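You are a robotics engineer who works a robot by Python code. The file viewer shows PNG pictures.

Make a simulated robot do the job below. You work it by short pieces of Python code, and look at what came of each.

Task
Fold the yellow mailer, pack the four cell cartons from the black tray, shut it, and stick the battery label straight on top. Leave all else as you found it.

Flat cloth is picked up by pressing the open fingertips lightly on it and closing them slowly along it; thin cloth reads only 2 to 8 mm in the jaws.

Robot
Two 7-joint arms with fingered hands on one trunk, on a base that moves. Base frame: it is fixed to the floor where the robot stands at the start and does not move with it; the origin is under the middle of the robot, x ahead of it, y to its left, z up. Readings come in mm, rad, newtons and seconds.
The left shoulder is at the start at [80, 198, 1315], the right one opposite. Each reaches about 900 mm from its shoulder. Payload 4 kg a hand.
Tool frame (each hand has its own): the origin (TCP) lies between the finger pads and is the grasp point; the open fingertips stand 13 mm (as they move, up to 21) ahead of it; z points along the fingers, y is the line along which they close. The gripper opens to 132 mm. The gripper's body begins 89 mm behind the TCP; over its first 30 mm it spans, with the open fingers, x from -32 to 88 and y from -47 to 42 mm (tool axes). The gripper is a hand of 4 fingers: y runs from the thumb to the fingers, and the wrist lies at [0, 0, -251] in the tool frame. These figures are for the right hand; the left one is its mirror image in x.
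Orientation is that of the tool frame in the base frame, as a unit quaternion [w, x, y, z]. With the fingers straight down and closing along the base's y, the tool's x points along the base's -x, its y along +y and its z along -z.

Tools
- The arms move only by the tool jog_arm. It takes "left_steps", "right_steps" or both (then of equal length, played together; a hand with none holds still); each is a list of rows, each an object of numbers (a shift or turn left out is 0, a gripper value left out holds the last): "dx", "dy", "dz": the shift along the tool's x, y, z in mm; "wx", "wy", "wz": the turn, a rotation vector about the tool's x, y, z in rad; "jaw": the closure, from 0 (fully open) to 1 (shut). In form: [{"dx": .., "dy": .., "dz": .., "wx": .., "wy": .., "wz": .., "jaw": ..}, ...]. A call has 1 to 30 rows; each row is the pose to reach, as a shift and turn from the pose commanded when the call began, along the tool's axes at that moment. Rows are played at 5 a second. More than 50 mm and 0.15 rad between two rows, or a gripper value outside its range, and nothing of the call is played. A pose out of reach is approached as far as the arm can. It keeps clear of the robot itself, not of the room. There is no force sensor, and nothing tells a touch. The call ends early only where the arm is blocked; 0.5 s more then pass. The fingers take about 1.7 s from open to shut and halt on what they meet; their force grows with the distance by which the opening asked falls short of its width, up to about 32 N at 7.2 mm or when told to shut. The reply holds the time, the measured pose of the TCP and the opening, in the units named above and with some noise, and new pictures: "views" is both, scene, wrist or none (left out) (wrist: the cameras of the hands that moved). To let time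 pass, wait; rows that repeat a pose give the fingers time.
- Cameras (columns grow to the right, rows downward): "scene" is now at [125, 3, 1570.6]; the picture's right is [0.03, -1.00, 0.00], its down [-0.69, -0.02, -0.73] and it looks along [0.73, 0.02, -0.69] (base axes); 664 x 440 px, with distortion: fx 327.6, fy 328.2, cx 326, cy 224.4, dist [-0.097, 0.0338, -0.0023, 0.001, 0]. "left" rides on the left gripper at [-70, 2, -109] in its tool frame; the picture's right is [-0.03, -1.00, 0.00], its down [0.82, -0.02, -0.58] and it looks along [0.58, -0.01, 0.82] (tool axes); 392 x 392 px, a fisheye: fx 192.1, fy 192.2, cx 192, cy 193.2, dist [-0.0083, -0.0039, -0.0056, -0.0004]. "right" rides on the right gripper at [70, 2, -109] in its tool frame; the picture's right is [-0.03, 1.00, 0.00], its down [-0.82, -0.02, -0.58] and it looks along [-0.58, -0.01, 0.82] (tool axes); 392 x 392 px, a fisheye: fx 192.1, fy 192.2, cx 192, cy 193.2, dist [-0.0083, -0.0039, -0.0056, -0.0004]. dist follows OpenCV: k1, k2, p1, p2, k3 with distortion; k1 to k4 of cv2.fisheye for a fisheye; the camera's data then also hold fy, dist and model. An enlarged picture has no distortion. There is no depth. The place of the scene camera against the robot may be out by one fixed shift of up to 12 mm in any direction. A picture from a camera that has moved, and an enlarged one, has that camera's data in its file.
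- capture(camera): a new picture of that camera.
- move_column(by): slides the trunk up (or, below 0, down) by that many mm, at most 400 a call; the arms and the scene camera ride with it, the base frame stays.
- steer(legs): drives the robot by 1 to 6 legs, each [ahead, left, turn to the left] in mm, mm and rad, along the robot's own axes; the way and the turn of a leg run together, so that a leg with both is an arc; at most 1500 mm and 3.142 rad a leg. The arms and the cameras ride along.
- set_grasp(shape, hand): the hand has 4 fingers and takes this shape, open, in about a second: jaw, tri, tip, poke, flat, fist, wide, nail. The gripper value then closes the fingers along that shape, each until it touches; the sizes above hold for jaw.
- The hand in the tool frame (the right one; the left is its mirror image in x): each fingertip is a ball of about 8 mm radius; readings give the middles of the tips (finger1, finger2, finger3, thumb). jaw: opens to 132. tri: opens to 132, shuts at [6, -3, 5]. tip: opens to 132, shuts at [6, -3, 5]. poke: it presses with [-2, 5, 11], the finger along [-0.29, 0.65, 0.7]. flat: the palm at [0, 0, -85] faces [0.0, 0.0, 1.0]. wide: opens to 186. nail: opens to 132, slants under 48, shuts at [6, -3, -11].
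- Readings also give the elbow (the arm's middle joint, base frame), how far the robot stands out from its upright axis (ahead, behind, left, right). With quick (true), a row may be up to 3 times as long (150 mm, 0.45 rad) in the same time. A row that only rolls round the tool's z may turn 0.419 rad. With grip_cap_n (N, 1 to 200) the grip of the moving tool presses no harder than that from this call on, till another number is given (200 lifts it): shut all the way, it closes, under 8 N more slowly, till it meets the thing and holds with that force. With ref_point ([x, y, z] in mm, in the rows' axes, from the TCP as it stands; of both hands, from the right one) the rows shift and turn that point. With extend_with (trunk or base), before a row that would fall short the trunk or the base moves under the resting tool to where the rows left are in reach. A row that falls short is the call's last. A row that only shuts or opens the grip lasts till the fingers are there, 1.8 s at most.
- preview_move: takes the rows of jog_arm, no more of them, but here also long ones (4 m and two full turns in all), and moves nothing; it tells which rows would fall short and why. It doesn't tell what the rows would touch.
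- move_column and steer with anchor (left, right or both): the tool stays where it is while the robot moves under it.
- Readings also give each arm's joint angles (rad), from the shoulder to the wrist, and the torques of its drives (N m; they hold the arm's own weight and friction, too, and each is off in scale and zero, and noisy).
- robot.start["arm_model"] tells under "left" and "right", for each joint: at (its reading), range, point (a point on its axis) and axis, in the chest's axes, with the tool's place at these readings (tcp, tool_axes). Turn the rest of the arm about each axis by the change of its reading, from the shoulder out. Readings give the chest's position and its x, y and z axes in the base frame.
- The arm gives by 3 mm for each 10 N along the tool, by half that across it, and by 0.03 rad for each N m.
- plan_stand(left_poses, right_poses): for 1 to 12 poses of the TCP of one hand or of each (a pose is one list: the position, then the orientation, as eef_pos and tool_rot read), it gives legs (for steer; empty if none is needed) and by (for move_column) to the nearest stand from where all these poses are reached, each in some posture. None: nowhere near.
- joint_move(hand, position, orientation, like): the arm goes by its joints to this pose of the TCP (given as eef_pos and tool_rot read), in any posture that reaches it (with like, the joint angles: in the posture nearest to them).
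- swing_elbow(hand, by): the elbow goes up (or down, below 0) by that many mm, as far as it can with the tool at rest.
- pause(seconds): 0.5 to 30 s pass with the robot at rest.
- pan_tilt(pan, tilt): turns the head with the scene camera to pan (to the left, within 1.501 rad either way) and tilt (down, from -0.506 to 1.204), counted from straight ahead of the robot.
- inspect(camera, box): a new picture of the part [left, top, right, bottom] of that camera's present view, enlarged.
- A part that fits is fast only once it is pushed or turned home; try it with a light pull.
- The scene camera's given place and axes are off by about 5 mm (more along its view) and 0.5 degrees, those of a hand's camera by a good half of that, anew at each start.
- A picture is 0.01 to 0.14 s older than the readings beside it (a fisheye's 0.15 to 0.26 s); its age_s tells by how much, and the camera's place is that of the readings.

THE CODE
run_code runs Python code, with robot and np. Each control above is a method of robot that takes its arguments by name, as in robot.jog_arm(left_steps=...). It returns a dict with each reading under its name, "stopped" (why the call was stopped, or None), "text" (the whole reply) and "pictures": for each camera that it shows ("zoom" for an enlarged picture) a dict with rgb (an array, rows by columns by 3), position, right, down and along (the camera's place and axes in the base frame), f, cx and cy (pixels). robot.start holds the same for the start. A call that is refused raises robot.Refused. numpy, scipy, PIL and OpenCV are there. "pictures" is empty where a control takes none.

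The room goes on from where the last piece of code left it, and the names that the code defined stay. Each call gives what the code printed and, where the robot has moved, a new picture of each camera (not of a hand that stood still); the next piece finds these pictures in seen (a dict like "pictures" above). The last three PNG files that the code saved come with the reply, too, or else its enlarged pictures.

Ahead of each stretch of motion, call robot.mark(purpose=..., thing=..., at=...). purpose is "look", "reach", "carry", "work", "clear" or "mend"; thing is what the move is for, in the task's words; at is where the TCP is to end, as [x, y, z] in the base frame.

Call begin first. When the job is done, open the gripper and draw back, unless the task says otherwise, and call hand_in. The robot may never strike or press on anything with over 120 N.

Request:
begin()

```text
The code runs in /workdir/runs/start0.
time_s: 0.0
left_eef_pos: [295.3, 394.3, 912.0]
left_tool_rot: [-0.001, 0.0, 1.0, 0.0]
left_gripper_width: 131.7
left_shape: jaw
left_fingertips: [[-18.2, 74.7, 5.0], [17.4, 73.8, 4.3], [18.0, -73.9, 4.9], [-18.4, -74.6, 4.9]]
left_joint angles: [0.74, -0.693, 1.183, 1.56, 1.883, 2.82, 2.714]
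left_joint torques: [0.04, 5.09, 14.76, 5.52, -0.02, 0.04, -0.03]
left_elbow: [83.7, 200.5, 1055.3]
right_eef_pos: [345.7, -176.0, 972.7]
right_tool_rot: [0.0, 0.0, 1.0, 0.001]
right_gripper_width: 131.5
right_shape: jaw
right_fingertips: [[17.4, 73.3, 4.8], [-18.3, 73.7, 5.0], [-17.9, -73.1, 4.8], [18.1, -73.0, 4.8]]
right_joint angles: [-0.079, -1.04, 1.639, 1.463, 1.847, 2.861, 0.354]
right_joint torques: [0.41, 3.46, 8.36, 5.16, -0.09, -0.16, 0.09]
right_elbow: [57.3, -200.4, 1113.0]
trunk travel left (down, up): [-724.0, 116.0]
robot x, y, heading: [-2.9, 0.3, -0.001]
stands out: [403.0, 275.0, 477.0, 275.0]
chest position: [1.4, 1.1, 1314.7]
chest axes: [[1.0, 0.0, -0.0007], [0.0, 1.0, -0.0003], [0.0007, 0.0003, 1.0]]
head pan, tilt: [0.026, 0.756]
at 0 s; pictures: scene, right, left
```

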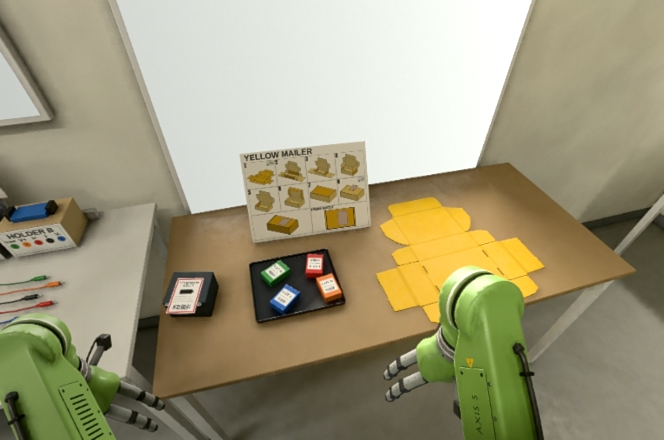

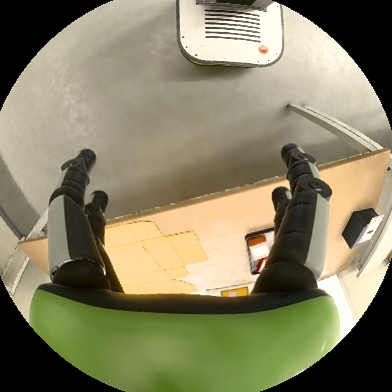

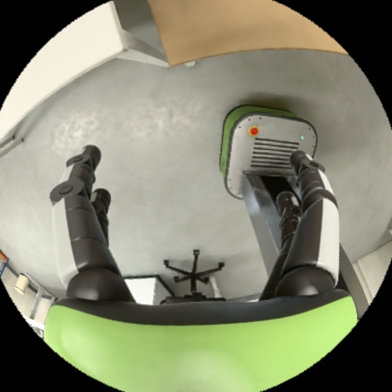

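```python
import cv2, json
from PIL import Image
print(robot.start.keys())
for k,v in robot.start.items():
    if k not in('pictures','text'): print(k, v)
p=robot.start['pictures']['scene']
print({k:v for k,v in p.items() if k!='rgb'})
r=robot.inspect(camera='scene', box=[235,135,380,245])
print(r['text'])
print({k:v for k,v in r['pictures']['zoom'].items() if k!='rgb'}, r['pictures']['zoom']['rgb'].shape)
```

```text
dict_keys(['stopped', 'text', 'time_s', 'left_eef_pos', 'left_tool_rot', 'left_gripper_width', 'left_shape', 'left_fingertips', 'left_joint angles', 'left_joint torques', 'left_elbow', 'right_eef_pos', 'right_tool_rot', 'right_gripper_width', 'right_shape', 'right_fingertips', 'right_joint angles', 'right_joint torques', 'right_elbow', 'trunk travel left (down, up)', 'robot x, y, heading', 'stands out', 'chest position', 'chest axes', 'head pan, tilt', 'pictures', 'arm_model'])
stopped None
time_s 0.0
left_eef_pos [295.3, 394.3, 912.0]
left_tool_rot [-0.001, 0.0, 1.0, 0.0]
left_gripper_width 131.7
left_shape jaw
left_fingertips [[-18.2, 74.7, 5.0], [17.4, 73.8, 4.3], [18.0, -73.9, 4.9], [-18.4, -74.6, 4.9]]
left_joint angles [0.74, -0.693, 1.183, 1.56, 1.883, 2.82, 2.714]
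left_joint torques [0.04, 5.09, 14.76, 5.52, -0.02, 0.04, -0.03]
left_elbow [83.7, 200.5, 1055.3]
right_eef_pos [345.7, -176.0, 972.7]
right_tool_rot [0.0, 0.0, 1.0, 0.001]
right_gripper_width 131.5
right_shape jaw
right_fingertips [[17.4, 73.3, 4.8], [-18.3, 73.7, 5.0], [-17.9, -73.1, 4.8], [18.1, -73.0, 4.8]]
right_joint angles [-0.079, -1.04, 1.639, 1.463, 1.847, 2.861, 0.354]
right_joint torques [0.41, 3.46, 8.36, 5.16, -0.09, -0.16, 0.09]
right_elbow [57.3, -200.4, 1113.0]
trunk travel left (down, up) [-724.0, 116.0]
robot x, y, heading [-2.9, 0.3, -0.001]
stands out [403.0, 275.0, 477.0, 275.0]
chest position [1.4, 1.1, 1314.7]
chest axes [[1.0, 0.0, -0.0007], [0.0, 1.0, -0.0003], [0.0007, 0.0003, 1.0]]
head pan, tilt [0.026, 0.756]
arm_model {'left': {'at': [0.74002, -0.69324, 1.18264, 1.5612, 1.88373, 2.82063, 2.71451], 'range': [[-1.8675, 1.8675], [-1.15192, 2.16421], [-0.45379, 1.65806], [0.03491, 2.56563], [-2.86234, 2.86234], [-2.86234, 2.86234], [-3.00197, 3.00197]], 'point': [[79.0, 197.1, 100.3], [79.0, 197.1, 0.3], [-0.1, 124.8, -129.0], [81.8, 199.5, -260.2], [158.0, 269.1, -247.0], [293.8, 393.2, -151.1], [293.9, 393.2, -221.1]], 'axis': [[-0.0007, -0.0003, 1.0], [0.6743, -0.7385, 0.0003], [0.6743, -0.7385, 0.0003], [0.6743, -0.7385, 0.0003], [-0.6548, -0.598, -0.4622], [-0.7886, -0.3589, 0.4994], [-0.0008, -0.0004, 1.0]], 'slides': [False, False, False, False, False, False, False], 'tcp': [294.1, 393.3, -402.5], 'tool_axes': [[-1.0, -0.0001, -0.0008], [-0.0001, 1.0, 0.0004], [0.0008, 0.0004, -1.0]]}, 'right': {'at': [-0.07802, -1.03987, 1.63817, 1.46206, 1.84708, 2.8599, 0.35413], 'range': [[-1.8675, 1.8675], [-1.15192, 2.16421], [-0.45379, 1.65806], [0.03491, 2.56563], [-2.86234, 2.86234], [-2.86234, 2.86234], [-3.00197, 3.00197]], 'point': [[79.0, -198.0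, 100.2], [79.0, -197.9, 0.1], [-65.3, -209.2, -85.0], [58.8, -199.5, -203.4], [161.6, -191.4, -189.2], [344.1, -177.2, -91.5], [344.1, -177.2, -161.5]], 'axis': [[0.0007, 0.0003, -1.0], [0.0779, -0.997, -0.0002], [0.0779, -0.997, -0.0002], [0.0779, -0.997, -0.0002], [0.8795, 0.0686, 0.471], [0.8127, 0.3004, -0.4993], [0.001, 0.0004, -1.0]], 'slides': [False, False, False, False, False, False, False], 'tcp': [344.3, -177.1, -342.8], 'tool_axes': [[-1.0, 0.0001, -0.0009], [0.0001, 1.0, 0.0004], [0.001, 0.0004, -1.0]]}}
{'position': array([ 125. ,    3. , 1570.6]), 'right': array([ 2.630e-02, -9.997e-01,  3.000e-04]), 'down': array([-0.6867, -0.0183, -0.7267]), 'along': array([ 0.7265,  0.0189, -0.6869]), 'f': 327.6, 'cx': 326.0, 'cy': 224.4, 'fy': 328.2, 'dist': array([-0.097 ,  0.0338, -0.0023,  0.001 ,  0.    ]), 'model': 'radial', 'age_s': 0.028}
3.96 times; it has an f, cx and cy of its own
{'position': array([ 125. ,    3. , 1570.6]), 'right': array([ 2.630e-02, -9.997e-01,  3.000e-04]), 'down': array([-0.6867, -0.0183, -0.7267]), 'along': array([ 0.7265,  0.0189, -0.6869]), 'f': 1297.9, 'cx': 407.1, 'cy': 358.0, 'age_s': 0.028} (441, 664, 3)
at 0 s; pictures: 002_zoom.png
```

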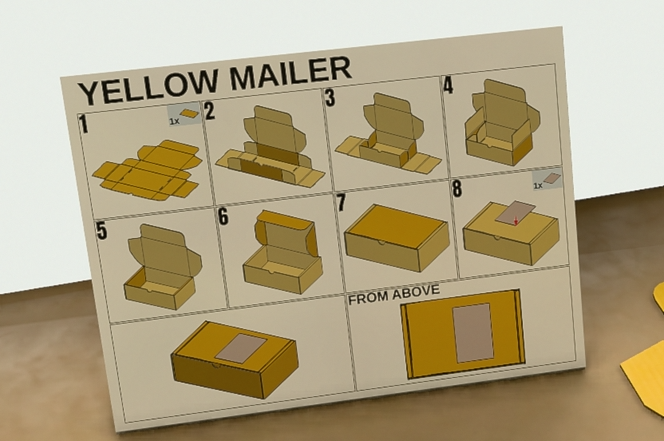

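```python
def Z(box,name,cam='scene',scale=1):
    r=robot.inspect(camera=cam, box=box)
    p=r['pictures']['zoom']
    im=Image.fromarray(p['rgb'])
    if scale!=1: im=im.resize((int(im.width*scale),int(im.height*scale)),Image.LANCZOS)
    im.save(name)
    return p
Z([243,153,308,196],'a.png',scale=1.8)
Z([303,146,368,189],'b.png',scale=1.8)
Z([245,180,315,226],'c.png',scale=1.8)
```

```text
at 0 s; pictures: a.png, b.png, c.png
```

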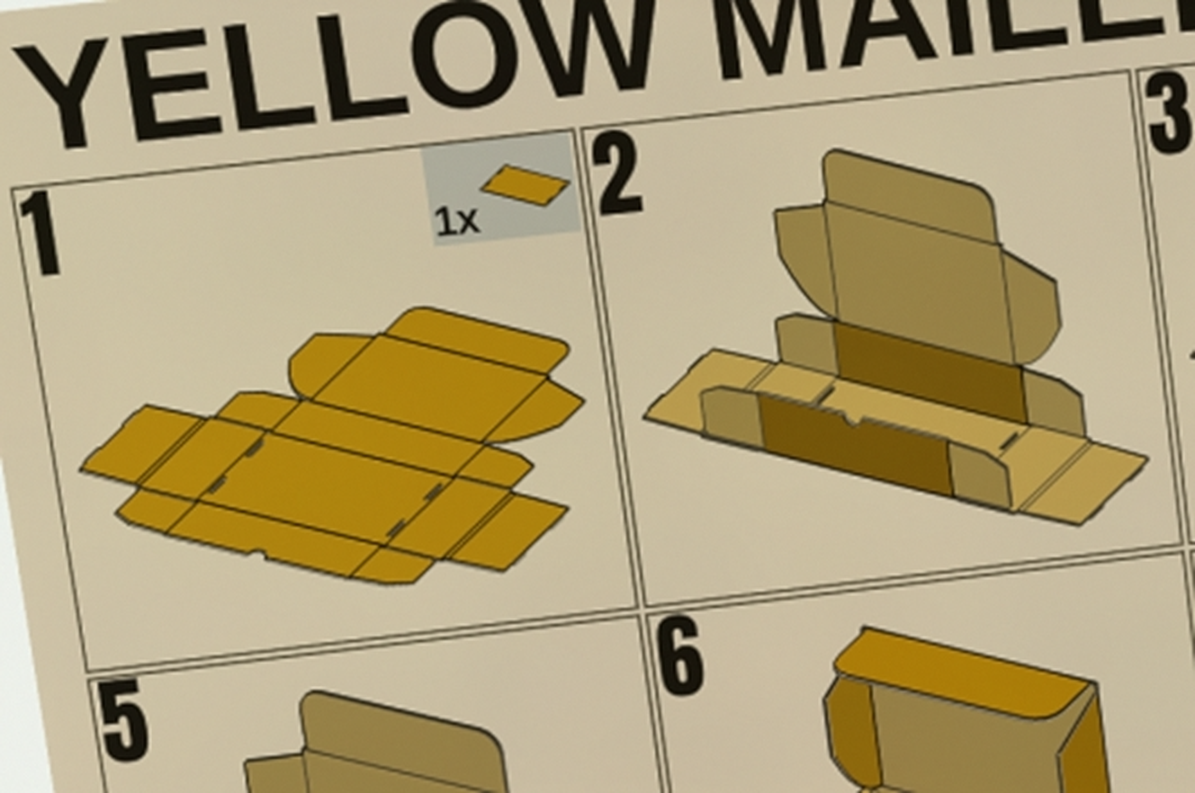

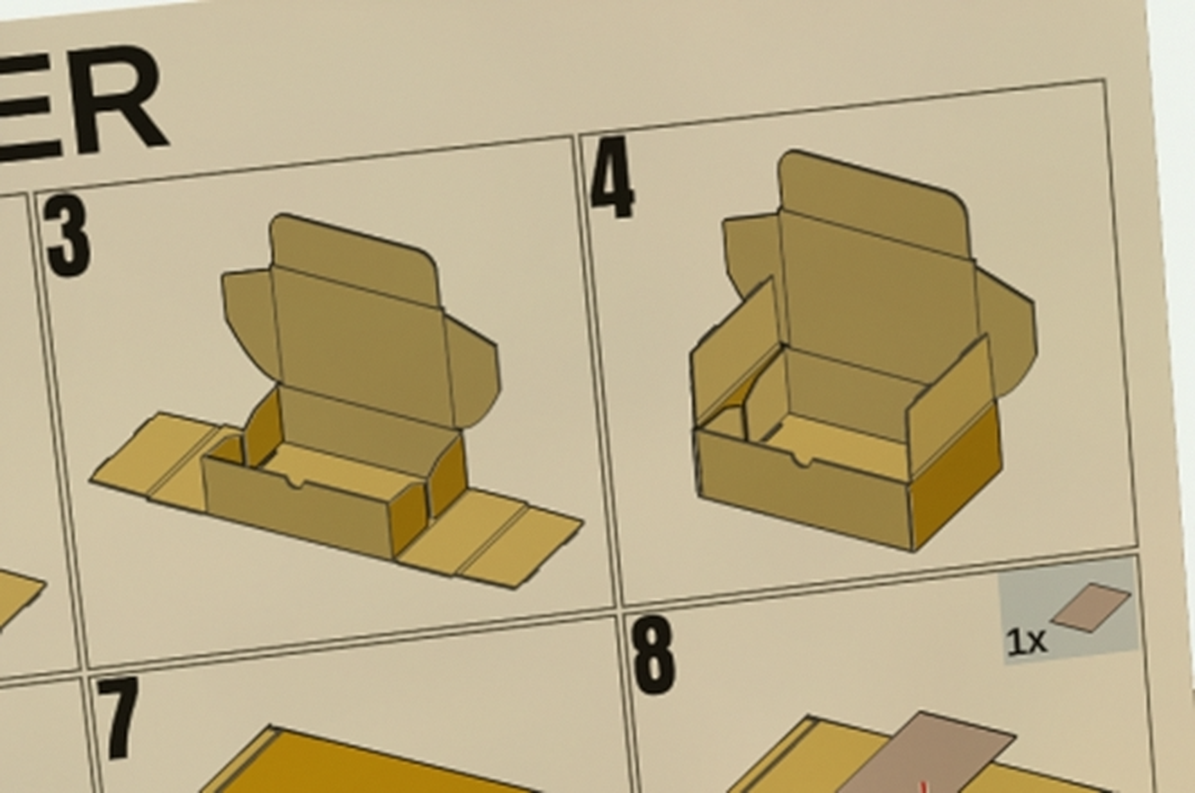

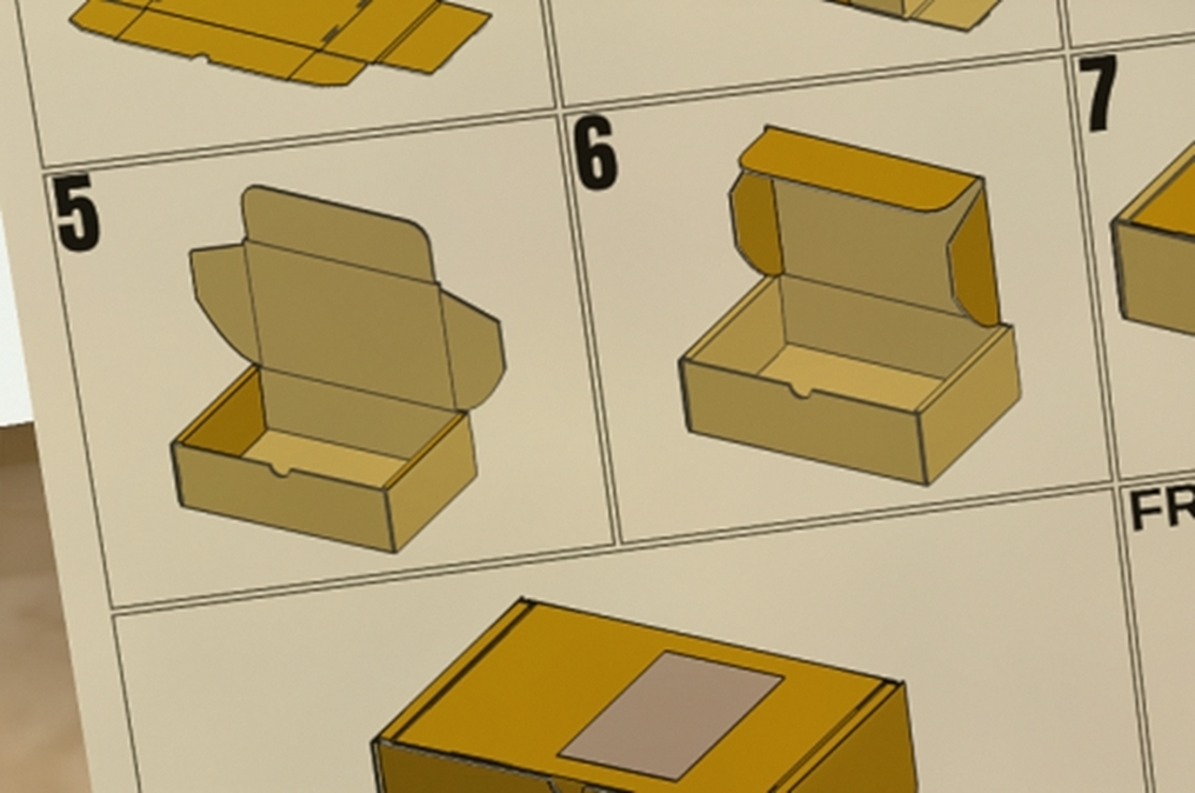

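```python
Z([303,178,378,233],'a.png',scale=1.8)
Z([365,185,555,335],'b.png',scale=1.8)
Z([155,235,355,335],'c.png',scale=1.8)
```

```text
at 0 s; pictures: a.png, b.png, c.png
```

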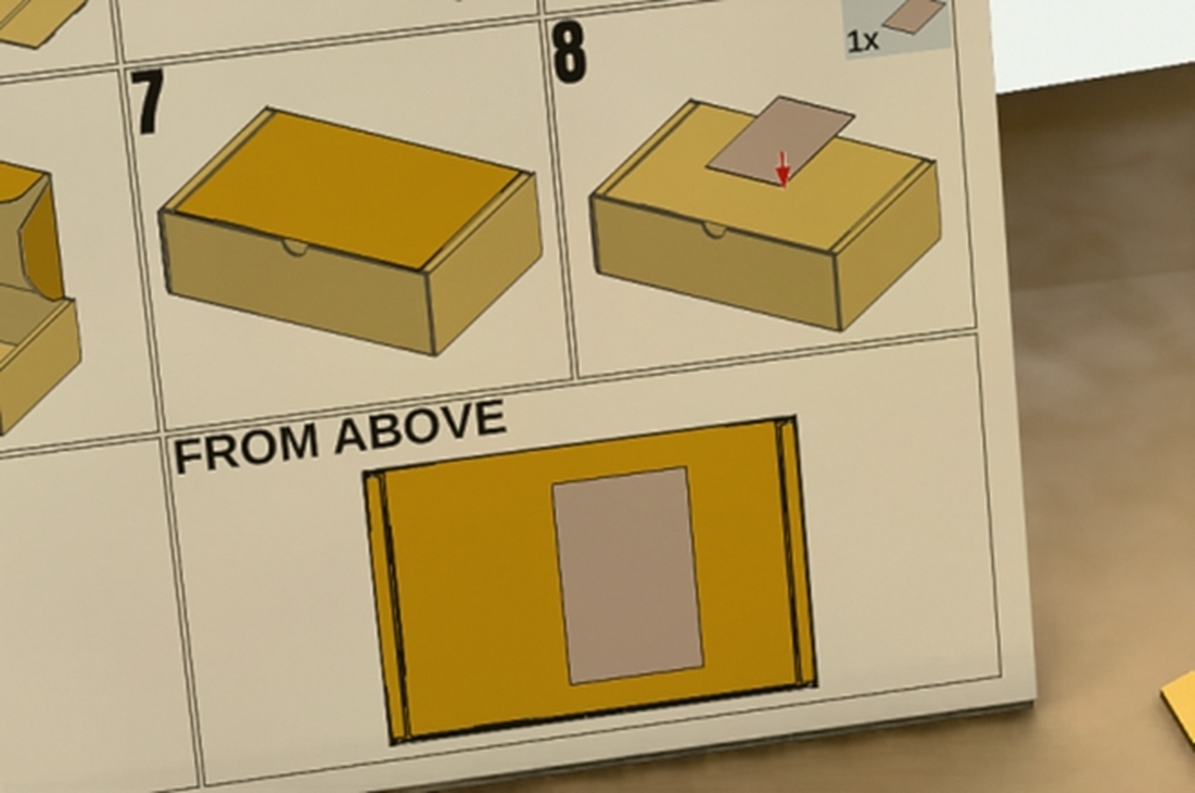

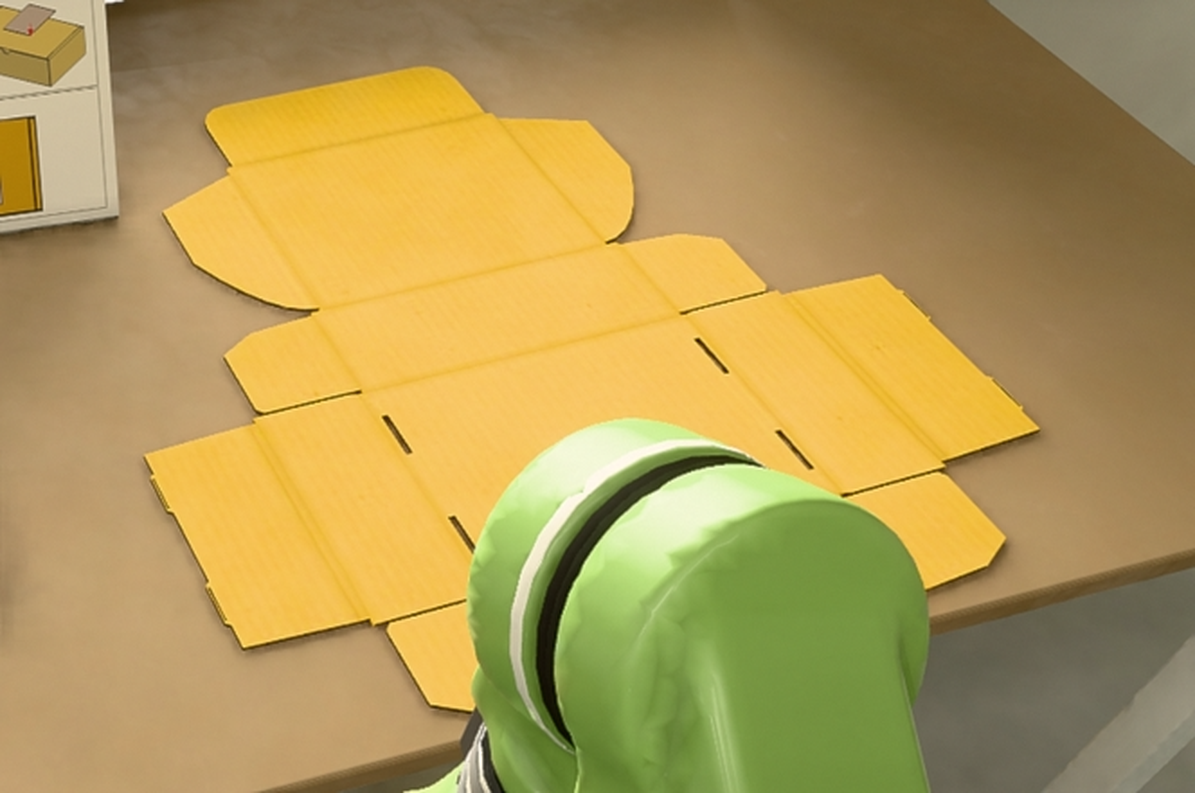

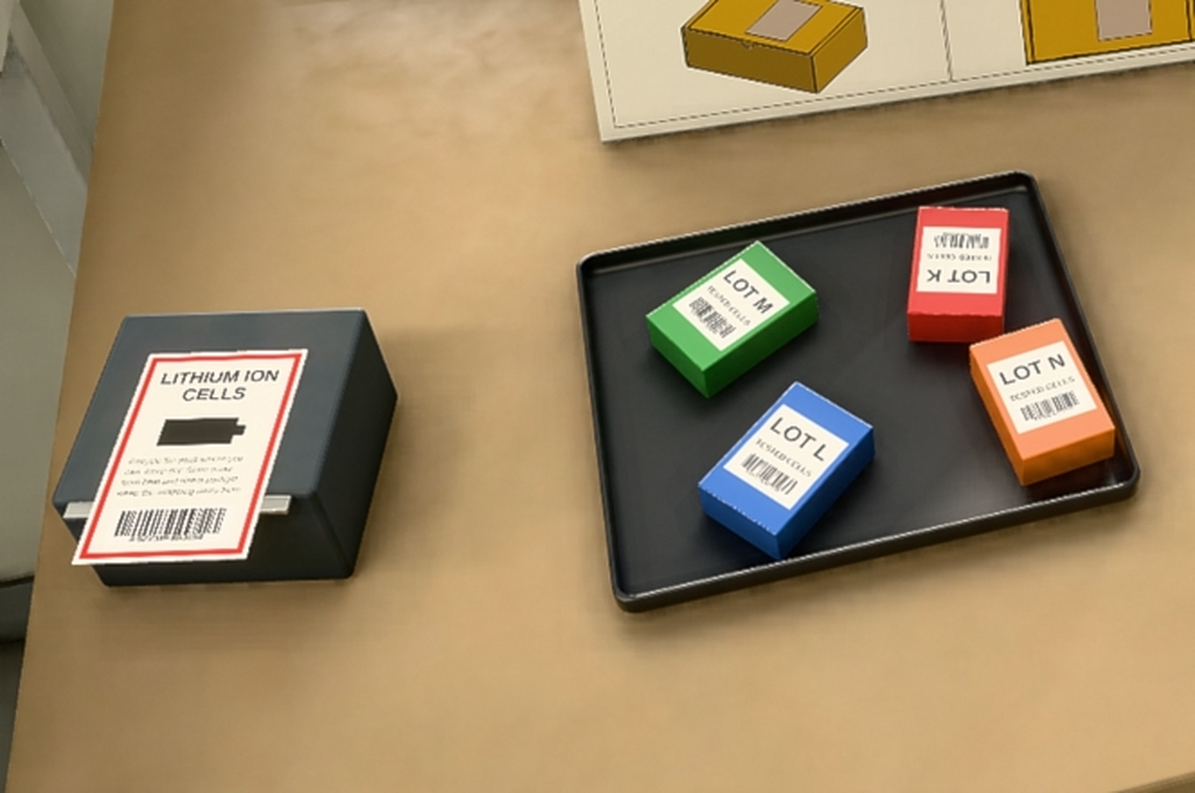

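```python
from scipy.spatial.transform import Rotation as Rot
from scipy.optimize import least_squares
np.set_printoptions(precision=1,suppress=True,linewidth=160)
def camR(p): return np.array([p['right'],p['down'],p['along']],float)
def ray(p,u,v):
    fx=p['f']; fy=p.get('fy',fx) or fx
    K=np.array([[fx,0,p['cx']],[0,fy,p['cy']],[0,0,1.]])
    m=p.get('model')
    if m is None: d=np.array([(u-p['cx'])/fx,(v-p['cy'])/fy,1])
    elif m=='radial':
        q=cv2.undistortPointsIter(np.array([[[u,v]]],float),K,np.array(p['dist'],float),None,None,(3,50,1e-9))[0,0]; d=np.array([q[0],q[1],1])
    else:
        x=(u-p['cx'])/fx;y=(v-p['cy'])/fy; td=np.hypot(x,y); k=p['dist']; t=td
        for _ in range(20):
            t=td/(1+k[0]*t**2+k[1]*t**4+k[2]*t**6+k[3]*t**8)
        d=np.array([np.sin(t)*x/max(td,1e-9),np.sin(t)*y/max(td,1e-9),np.cos(t)])
    d=camR(p).T@d
    return np.array(p['position'],float), d/np.linalg.norm(d)
def proj(p,P):
    P=np.atleast_2d(np.array(P,float)); c=(P-p['position'])@camR(p).T
    fx=p['f']; fy=p.get('fy',fx) or fx; m=p.get('model')
    if m is None or m=='radial':
        x=c[:,0]/c[:,2];y=c[:,1]/c[:,2]
        if m=='radial':
            k1,k2,p1,p2,k3=p['dist']; r2=x*x+y*y; s=1+k1*r2+k2*r2**2+k3*r2**3
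            x,y=x*s+2*p1*x*y+p2*(r2+2*x*x), y*s+p1*(r2+2*y*y)+2*p2*x*y
    else:
        r=np.hypot(c[:,0],c[:,1]); t=np.arctan2(r,c[:,2]); k=p['dist']
        td=t*(1+k[0]*t**2+k[1]*t**4+k[2]*t**6+k[3]*t**8); x=td*c[:,0]/np.maximum(r,1e-9); y=td*c[:,1]/np.maximum(r,1e-9)
    return np.c_[fx*x+p['cx'],fy*y+p['cy']]
def onz(p,u,v,z):
    o,d=ray(p,u,v); return o+d*(z-o[2])/d[2]
def tri(rays):
    A=np.zeros((3,3));b=np.zeros(3)
    for o,d in rays:
        M=np.eye(3)-np.outer(d,d);A+=M;b+=M@o
    P=np.linalg.solve(A,b)
    return P,[round(float(np.linalg.norm(np.cross(P-o,d))),1) for o,d in rays]
def Z(box,name,cam='scene',scale=1.8):
    r=robot.inspect(camera=cam, box=[int(b) for b in box])
    p=dict(r['pictures']['zoom'])
    im=Image.fromarray(p['rgb'])
    if scale!=1:
        W,H=int(im.width*scale),int(im.height*scale)
        sx=W/im.width; sy=H/im.height
        im=im.resize((W,H),Image.LANCZOS)
        p['fy']=p['f']*sy; p['f']=p['f']*sx; p['cx']=(p['cx']+.5)*sx-.5; p['cy']=(p['cy']+.5)*sy-.5; p['rgb']=np.array(im)
    if name: im.save(name)
    return p
s0=Z([365,185,555,335],'a.png')
r0=Z([90,205,220,305],'b.png',cam='right',scale=2.5)
print({k:v for k,v in r0.items() if k!='rgb'})
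print({k:v for k,v in robot.start['pictures']['right'].items() if k!='rgb'})
```

```text
{'position': array([ 275.8, -174.7, 1082.1]), 'right': array([0., 1., 0.]), 'down': array([ 0.8, -0. ,  0.6]), 'along': array([ 0.6, -0. , -0.8]), 'f': 1148.75, 'cx': 788.5, 'cy': 23.5, 'age_s': 0.212, 'fy': 1148.75}
{'position': array([ 275.8, -174.7, 1082.1]), 'right': array([0., 1., 0.]), 'down': array([ 0.8, -0. ,  0.6]), 'along': array([ 0.6, -0. , -0.8]), 'f': 192.1, 'cx': 192.0, 'cy': 193.2, 'fy': 192.2, 'dist': array([-0., -0., -0., -0.]), 'model': 'fisheye', 'age_s': 0.212}
at 0 s; pictures: a.png, b.png
```

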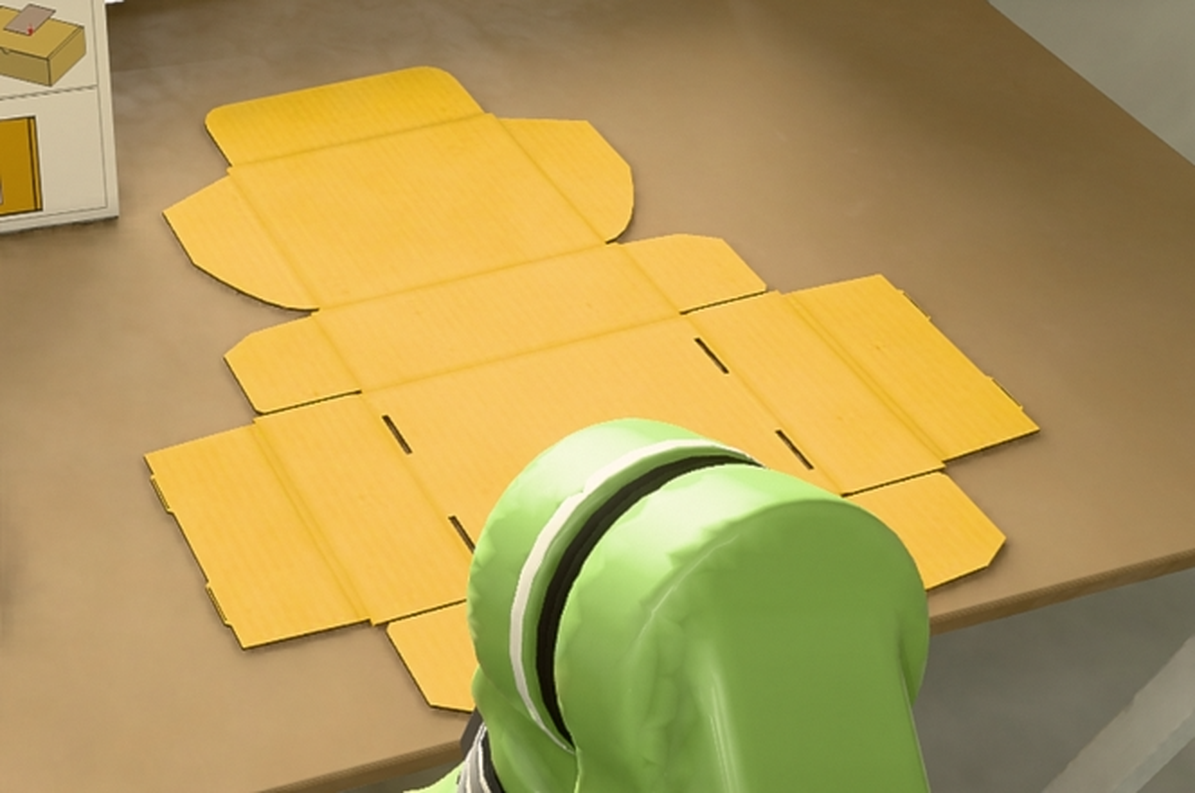

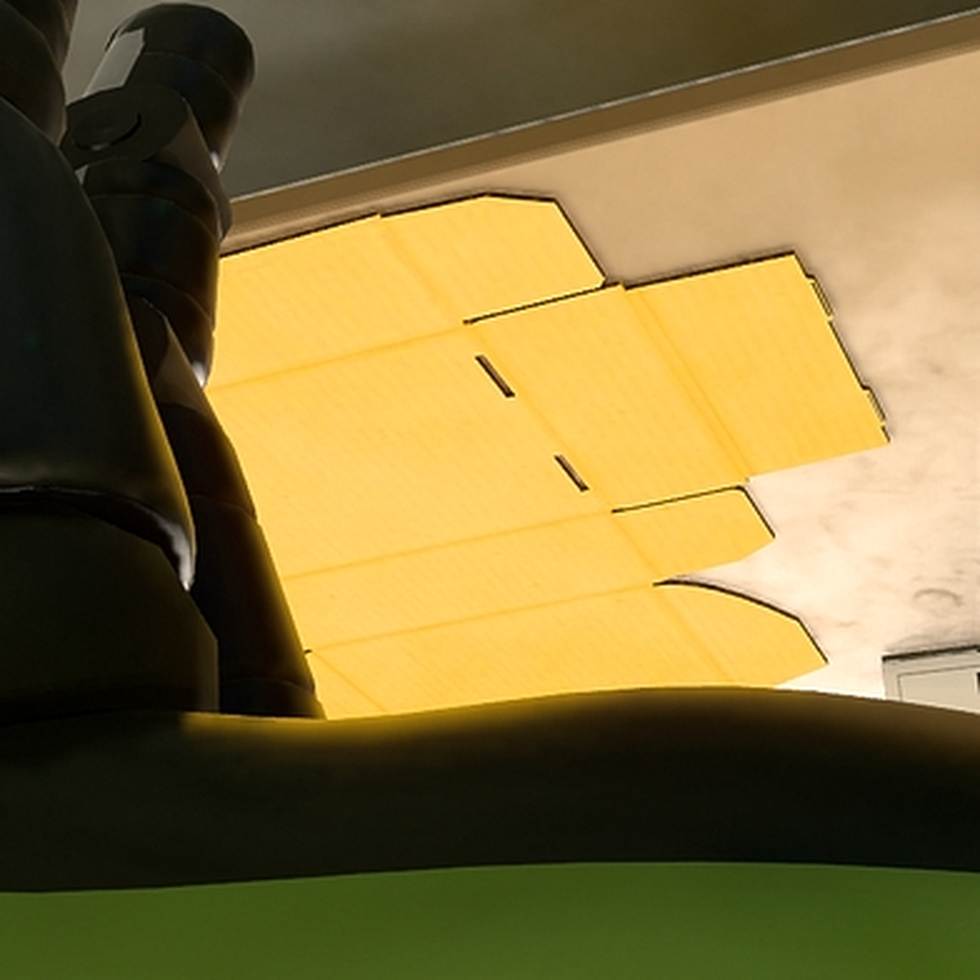

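```python
pairs=[((243,648),(794,254)),((144,456),(888,440)),((359,392),(612,511)),((318,310),(654,584)),((164,214),(828,662)),((224,357),(774,537)),((386,416),(585,490)),((409,453),(558,457)),((432,707),(556,202))]
for a,b in pairs: print(tri([ray(s0,*a),ray(r0,*b)]))
```

```text
(array([ 641.6, -183. ,  736.5]), [1.7, 1.7])
(array([ 783.2, -138.9,  730.2]), [1.8, 1.8])
(array([ 840.4, -285.2,  730.7]), [1.8, 1.8])
(array([ 913.7, -269.7,  730.8]), [2.0, 2.0])
(array([1006.4, -171.4,  731.1]), [2.7, 2.7])
(array([ 868.7, -199.6,  730.3]), [2.0, 2.0])
(array([ 818.9, -297.6,  732.2]), [2.7, 2.7])
(array([ 788.7, -306.9,  732.7]), [2.1, 2.1])
(array([ 605.8, -281.2,  739.1]), [2.6, 2.6])
at 0 s; pictures: none, as the robot has not moved
```

```python
def ortho(p,z,c,ang,w,h,res=1.0,name=None,grid=50):
    # plan view: image up = direction ang, centred at c
    n,m=int(w/res),int(h/res)
    uu,vv=np.meshgrid((np.arange(n)-n/2)*res,(m/2-np.arange(m))*res)
    f=np.array([np.cos(ang),np.sin(ang)]); r=np.array([np.sin(ang),-np.cos(ang)])
    P=np.c_[c[0]+uu.ravel()*r[0]+vv.ravel()*f[0],c[1]+uu.ravel()*r[1]+vv.ravel()*f[1],np.full(uu.size,z)]
    q=proj(p,P).reshape(m,n,2).astype(np.float32)
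    im=cv2.remap(np.ascontiguousarray(p['rgb']),q[...,0],q[...,1],cv2.INTER_CUBIC)
    if grid:
        ov=im.copy()
        for g in np.arange(-int(w/2/grid)*grid,w/2,grid):
            x=int(round(n/2+g/res)); cv2.line(ov,(x,0),(x,m),(0,0,255),1); cv2.putText(im,str(int(g)),(x+2,12),0,.4,(0,0,160),1);cv2.putText(ov,str(int(g)),(x+2,12),0,.4,(0,0,160),1)
        for g in np.arange(-int(h/2/grid)*grid,h/2,grid):
            y=int(round(m/2-g/res)); cv2.line(ov,(0,y),(n,y),(0,0,255),1); cv2.putText(im,str(int(g)),(2,y-2),0,.4,(0,0,160),1);cv2.putText(ov,str(int(g)),(2,y-2),0,.4,(0,0,160),1)
        im=cv2.addWeighted(im,.7,ov,.3,0)
    if name: Image.fromarray(im).save(name)
    return im
full=Z([140,130,650,420],None,scale=1)
ortho(robot.start['pictures']['scene'],731,(800,-150),0,1600,1000,1.3,'a.png',100)
pts={'L front corner':(243,648),'L back corner':(144,456),'R back':(881,274),'R front':(1040,431),'base BL':(361,392),'base BR':(682,314),'base FR':(843,495),'tuck L':(228,170),'tuck R':(492,113),'lid L':(318,310),'lid R':(610,243)}
for k,v in pts.items(): print(k,onz(s0,*v,732))
S=robot.start['pictures']['scene']
for v in [(153,398),(636,270),(510,162),(172,217),(253,243),(371,227)]: print(onz(S,*v,729))
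```

```text
L front corner [ 645.5 -185.5  732. ]
L back corner [ 783.  -140.3  732. ]
R back [ 958.9 -675.5  732. ]
R front [ 818.7 -720.3  732. ]
base BL [ 839.9 -287.9  732. ]
base BR [ 916.3 -522.3  732. ]
base FR [ 764.  -573.3  732. ]
tuck L [1056.7 -226.7  732. ]
tuck R [1129.1 -442.1  732. ]
lid L [ 913.4 -271.4  732. ]
lid R [ 985.3 -492.7  732. ]
[377.6 438.4 729. ]
[  811.5 -1045.9   729. ]
[1477.1 -855.   729. ]
[1040.1  630.2  729. ]
[912.2 282.5 729. ]
[1005.5 -141.3  729. ]
at 0 s; pictures: a.png
```

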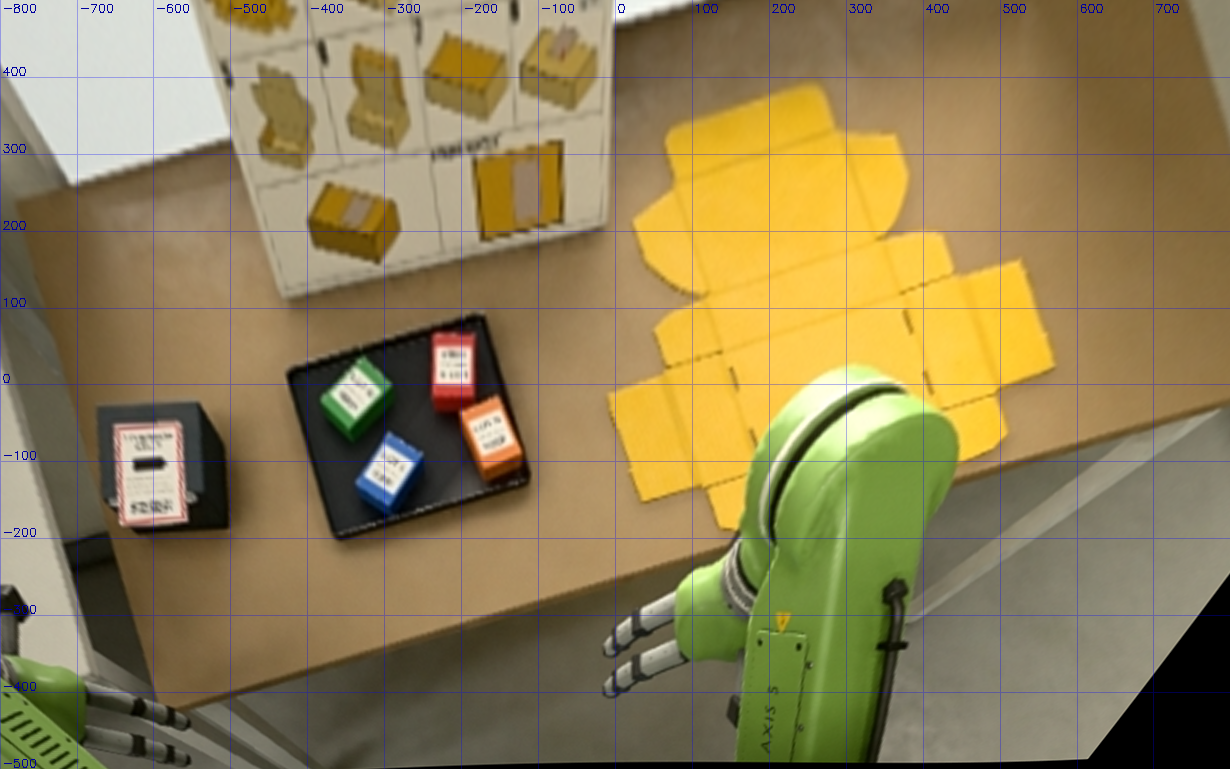

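```python
import time
tray0=Z([240,240,360,330],None); disp0=Z([155,260,235,325],'a.png')
mA=Z([370,255,450,325],'b.png'); mB=Z([372,192,482,262],'c.png')
r=robot.capture(camera='scene'); print(r.keys()); print(r['text'])
AM=robot.start['arm_model']
def FK(side,q,full=False):
    m=AM[side]; R=np.eye(3); t=np.zeros(3); pts=[]
    for i in range(7):
        p=np.array(m['point'][i]); a=np.array(m['axis'][i]); a=a/np.linalg.norm(a)
        pts.append(R@p+t)
        Ri=Rot.from_rotvec(a*(q[i]-m['at'][i])).as_matrix()
        t=R@(p-Ri@p)+t; R=R@Ri
    P=R@np.array(m['tcp'])+t; Rt=R@np.array(m['tool_axes']).T
    return (P,Rt,np.array(pts)) if full else (P,Rt)
for s in('left','right'):
    P,Rt,pts=FK(s,np.zeros(7),True); print(s,P,Rt,pts,sep='\n')
```

```text
dict_keys(['stopped', 'text', 'taken', 'pictures'])
taken
left
[  79.9  197.3 -892. ]
[[-0.  1.  0.]
 [ 1.  0.  0.]
 [ 0.  0. -1.]]
[[  79.   197.1  100.3]
 [  79.   197.2    0.3]
 [  79.2  197.2 -167.6]
 [ 115.4  197.2 -335.5]
 [  79.4  197.2 -433.2]
 [  79.6  197.3 -640.6]
 [  79.7  197.3 -710.6]]
right
[  79.8 -197.6 -892.2]
[[ 0.  1.  0.]
 [ 1. -0.  0.]
 [ 0.  0. -1.]]
[[  79.  -198.   100.2]
 [  79.  -197.9    0.1]
 [  79.1 -197.9 -167.8]
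 [ 115.3 -197.9 -335.8]
 [  79.3 -197.8 -433.4]
 [  79.5 -197.7 -640.9]
 [  79.6 -197.7 -710.9]]
at 0 s; pictures: a.png, b.png, c.png
```

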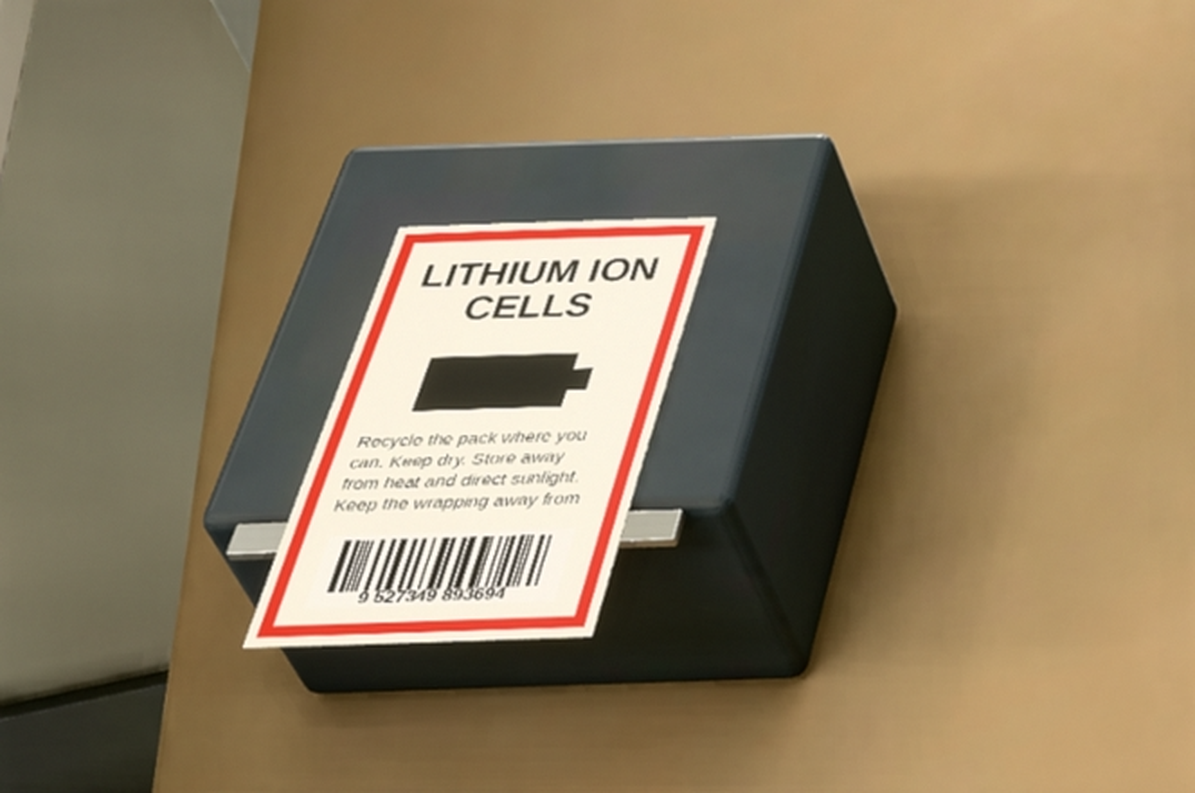

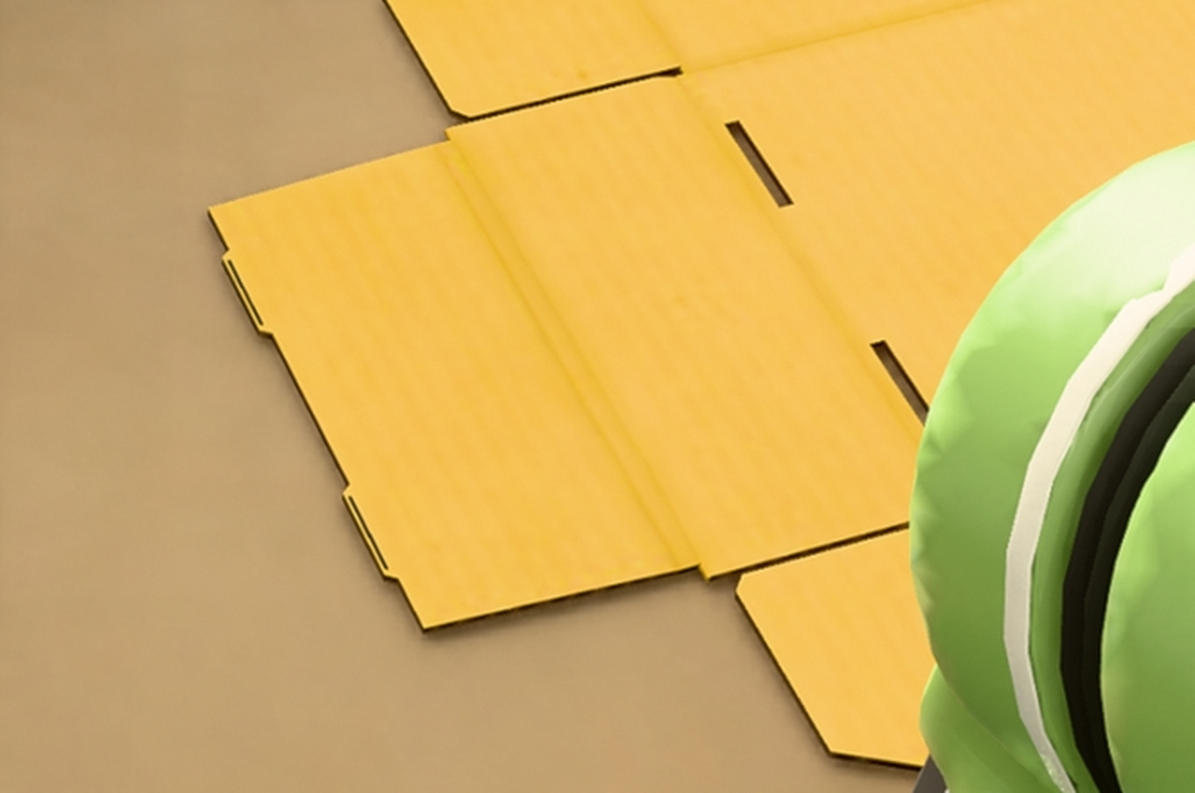

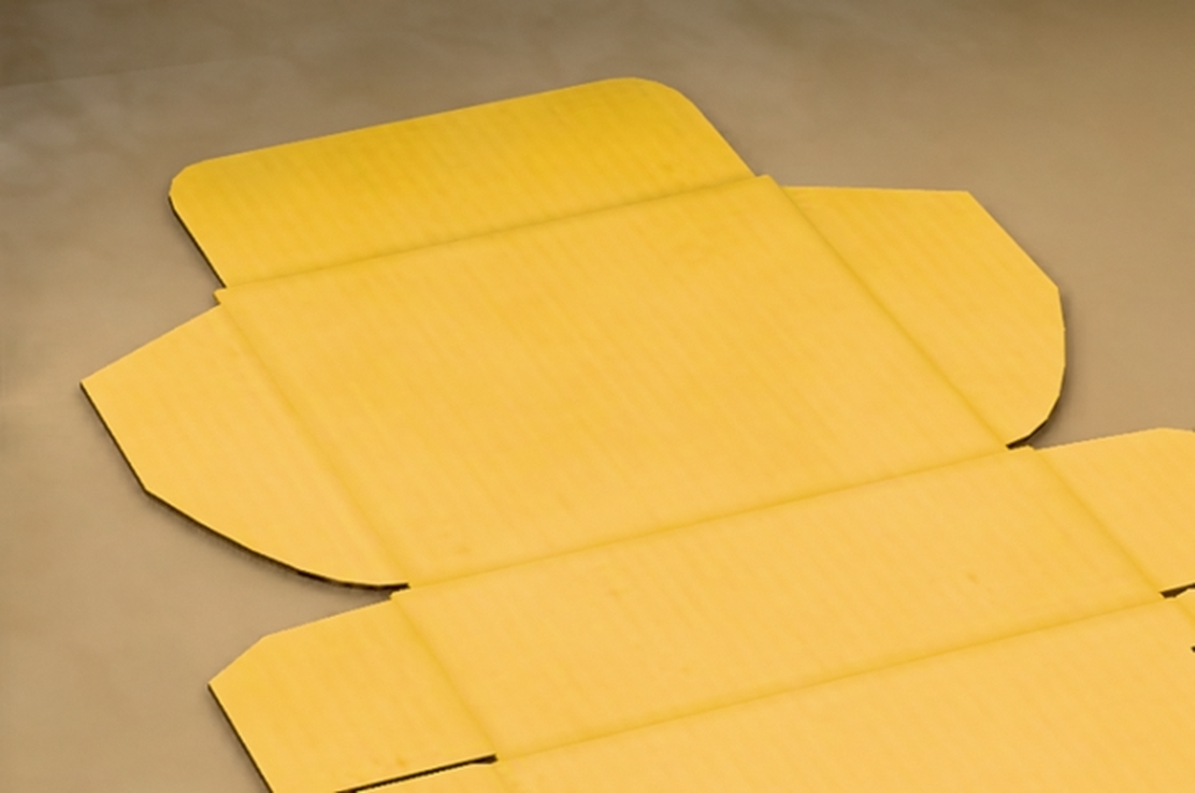

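```python
def unit(v): v=np.array(v,float); return v/np.linalg.norm(v)
def Rzy(z,y):
    z=unit(z); y=np.array(y,float); y=unit(y-z*(y@z)); return np.c_[np.cross(y,z),y,z]
def Rzx(z,x):
    z=unit(z); x=np.array(x,float); x=unit(x-z*(x@z)); return np.c_[x,np.cross(z,x),z]
def q2R(q): return Rot.from_quat([q[1],q[2],q[3],q[0]]).as_matrix()
def R2q(R): q=Rot.from_matrix(R).as_quat(); return [float(q[3]),float(q[0]),float(q[1]),float(q[2])]
def FKJ(side,q):
    m=AM[side]; R=np.eye(3); t=np.zeros(3); pts=[];ax=[]
    for i in range(7):
        p=np.array(m['point'][i]); a=unit(m['axis'][i])
        pts.append(R@p+t); ax.append(R@a)
        th=q[i]-m['at'][i]; K=np.array([[0,-a[2],a[1]],[a[2],0,-a[0]],[-a[1],a[0],0]])
        Ri=np.eye(3)+np.sin(th)*K+(1-np.cos(th))*K@K
        t=R@(p-Ri@p)+t; R=R@Ri
    P=R@np.array(m['tcp'])+t; Rt=R@np.array(m['tool_axes']).T
    pts=np.array(pts);ax=np.array(ax)
    J=np.vstack([np.cross(ax,P-pts).T,ax.T*250])
    return P,Rt,J,pts
def IK(side,P,R,q0,it=80,marg=0.02):
    rg=np.array(AM[side]['range']); lo=rg[:,0]+marg; hi=rg[:,1]-marg
    q=np.clip(np.array(q0,float),lo,hi)
    for k in range(it):
        p,r,J,_=FKJ(side,q)
        e=np.r_[P-p,Rot.from_matrix(R@r.T).as_rotvec()*250]
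        n=np.linalg.norm(e)
        if n<0.3: break
        free=np.ones(7,bool)
        for _ in range(3):
            Jf=J*free; dq=Jf.T@np.linalg.solve(Jf@Jf.T+np.eye(6)*(4+n*2),e)
            bad=((q<=lo+1e-6)&(dq<0))|((q>=hi-1e-6)&(dq>0))
            if not bad.any(): break
            free&=~bad
        dq*=min(1,0.3/np.abs(dq).max()); q=np.clip(q+dq,lo,hi)
    return q,n
def IKany(side,P,R,n=12,seed=0):
    rng=np.random.default_rng(seed); rg=np.array(AM[side]['range']); out=[]
    for k in range(n):
        q,e=IK(side,P,R,rng.uniform(rg[:,0],rg[:,1])*0.8)
        if e<1: out.append(q)
    return out
tests={'vert centre':((0,0,10),(0,0,-1),(0,1,0)),'vert high':((0,-100,170),(0,0,-1),(0,1,0)),
'wing':((230,-150,10),(.3,.85,-.4),(1,0,0)),'wing45':((230,-170,10),(.2,.7,-.7),(1,0,0)),'sideend':((0,-290,10),(0,.7,-.7),(1,0,0)),'side15':((0,-290,10),(0,.95,-.3),(1,0,0)),
'front45':((-160,-40,5),(.7,0,-.7),(0,1,0)),'frontside':((-160,-80,5),(.35,.8,-.45),(1,0,0)),'frontvert':((-160,-40,5),(0,0,-1),(1,0,0)),'tuck':((80,-30,280),(.5,.6,-.3),(1,0,0))}
t0=time.time()
for D in(440,480,520):
  for zs in(1100,1170,1240):
    print(D,zs,{k:len(IKany('right',np.array(p)+[D,0,731-zs],Rzy(z,y),n=6)) for k,(p,z,y) in tests.items()})
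print(time.time()-t0)
```

```text
440 1100 {'vert centre': 1, 'vert high': 0, 'wing': 0, 'wing45': 0, 'sideend': 1, 'side15': 0, 'front45': 3, 'frontside': 0, 'frontvert': 1, 'tuck': 4}
440 1170 {'vert centre': 1, 'vert high': 0, 'wing': 0, 'wing45': 1, 'sideend': 1, 'side15': 0, 'front45': 3, 'frontside': 0, 'frontvert': 1, 'tuck': 4}
440 1240 {'vert centre': 1, 'vert high': 1, 'wing': 0, 'wing45': 0, 'sideend': 1, 'side15': 0, 'front45': 3, 'frontside': 0, 'frontvert': 1, 'tuck': 4}
code8:35: RuntimeWarning: divide by zero encountered in scalar divide
  dq*=min(1,0.3/np.abs(dq).max()); q=np.clip(q+dq,lo,hi)
480 1100 {'vert centre': 1, 'vert high': 0, 'wing': 0, 'wing45': 0, 'sideend': 1, 'side15': 0, 'front45': 3, 'frontside': 0, 'frontvert': 1, 'tuck': 4}
480 1170 {'vert centre': 1, 'vert high': 0, 'wing': 0, 'wing45': 0, 'sideend': 1, 'side15': 0, 'front45': 3, 'frontside': 0, 'frontvert': 1, 'tuck': 4}
480 1240 {'vert centre': 1, 'vert high': 1, 'wing': 0, 'wing45': 0, 'sideend': 2, 'side15': 0, 'front45': 3, 'frontside': 0, 'frontvert': 1, 'tuck': 4}
520 1100 {'vert centre': 1, 'vert high': 0, 'wing': 0, 'wing45': 0, 'sideend': 1, 'side15': 0, 'front45': 3, 'frontside': 0, 'frontvert': 1, 'tuck': 4}
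520 1170 {'vert centre': 1, 'vert high': 1, 'wing': 0, 'wing45': 0, 'sideend': 1, 'side15': 0, 'front45': 3, 'frontside': 0, 'frontvert': 1, 'tuck': 4}
520 1240 {'vert centre': 1, 'vert high': 1, 'wing': 0, 'wing45': 0, 'sideend': 1, 'side15': 0, 'front45': 3, 'frontside': 0, 'frontvert': 2, 'tuck': 0}
33.0606644153595
at 0 s; pictures: none, as the robot has not moved
```

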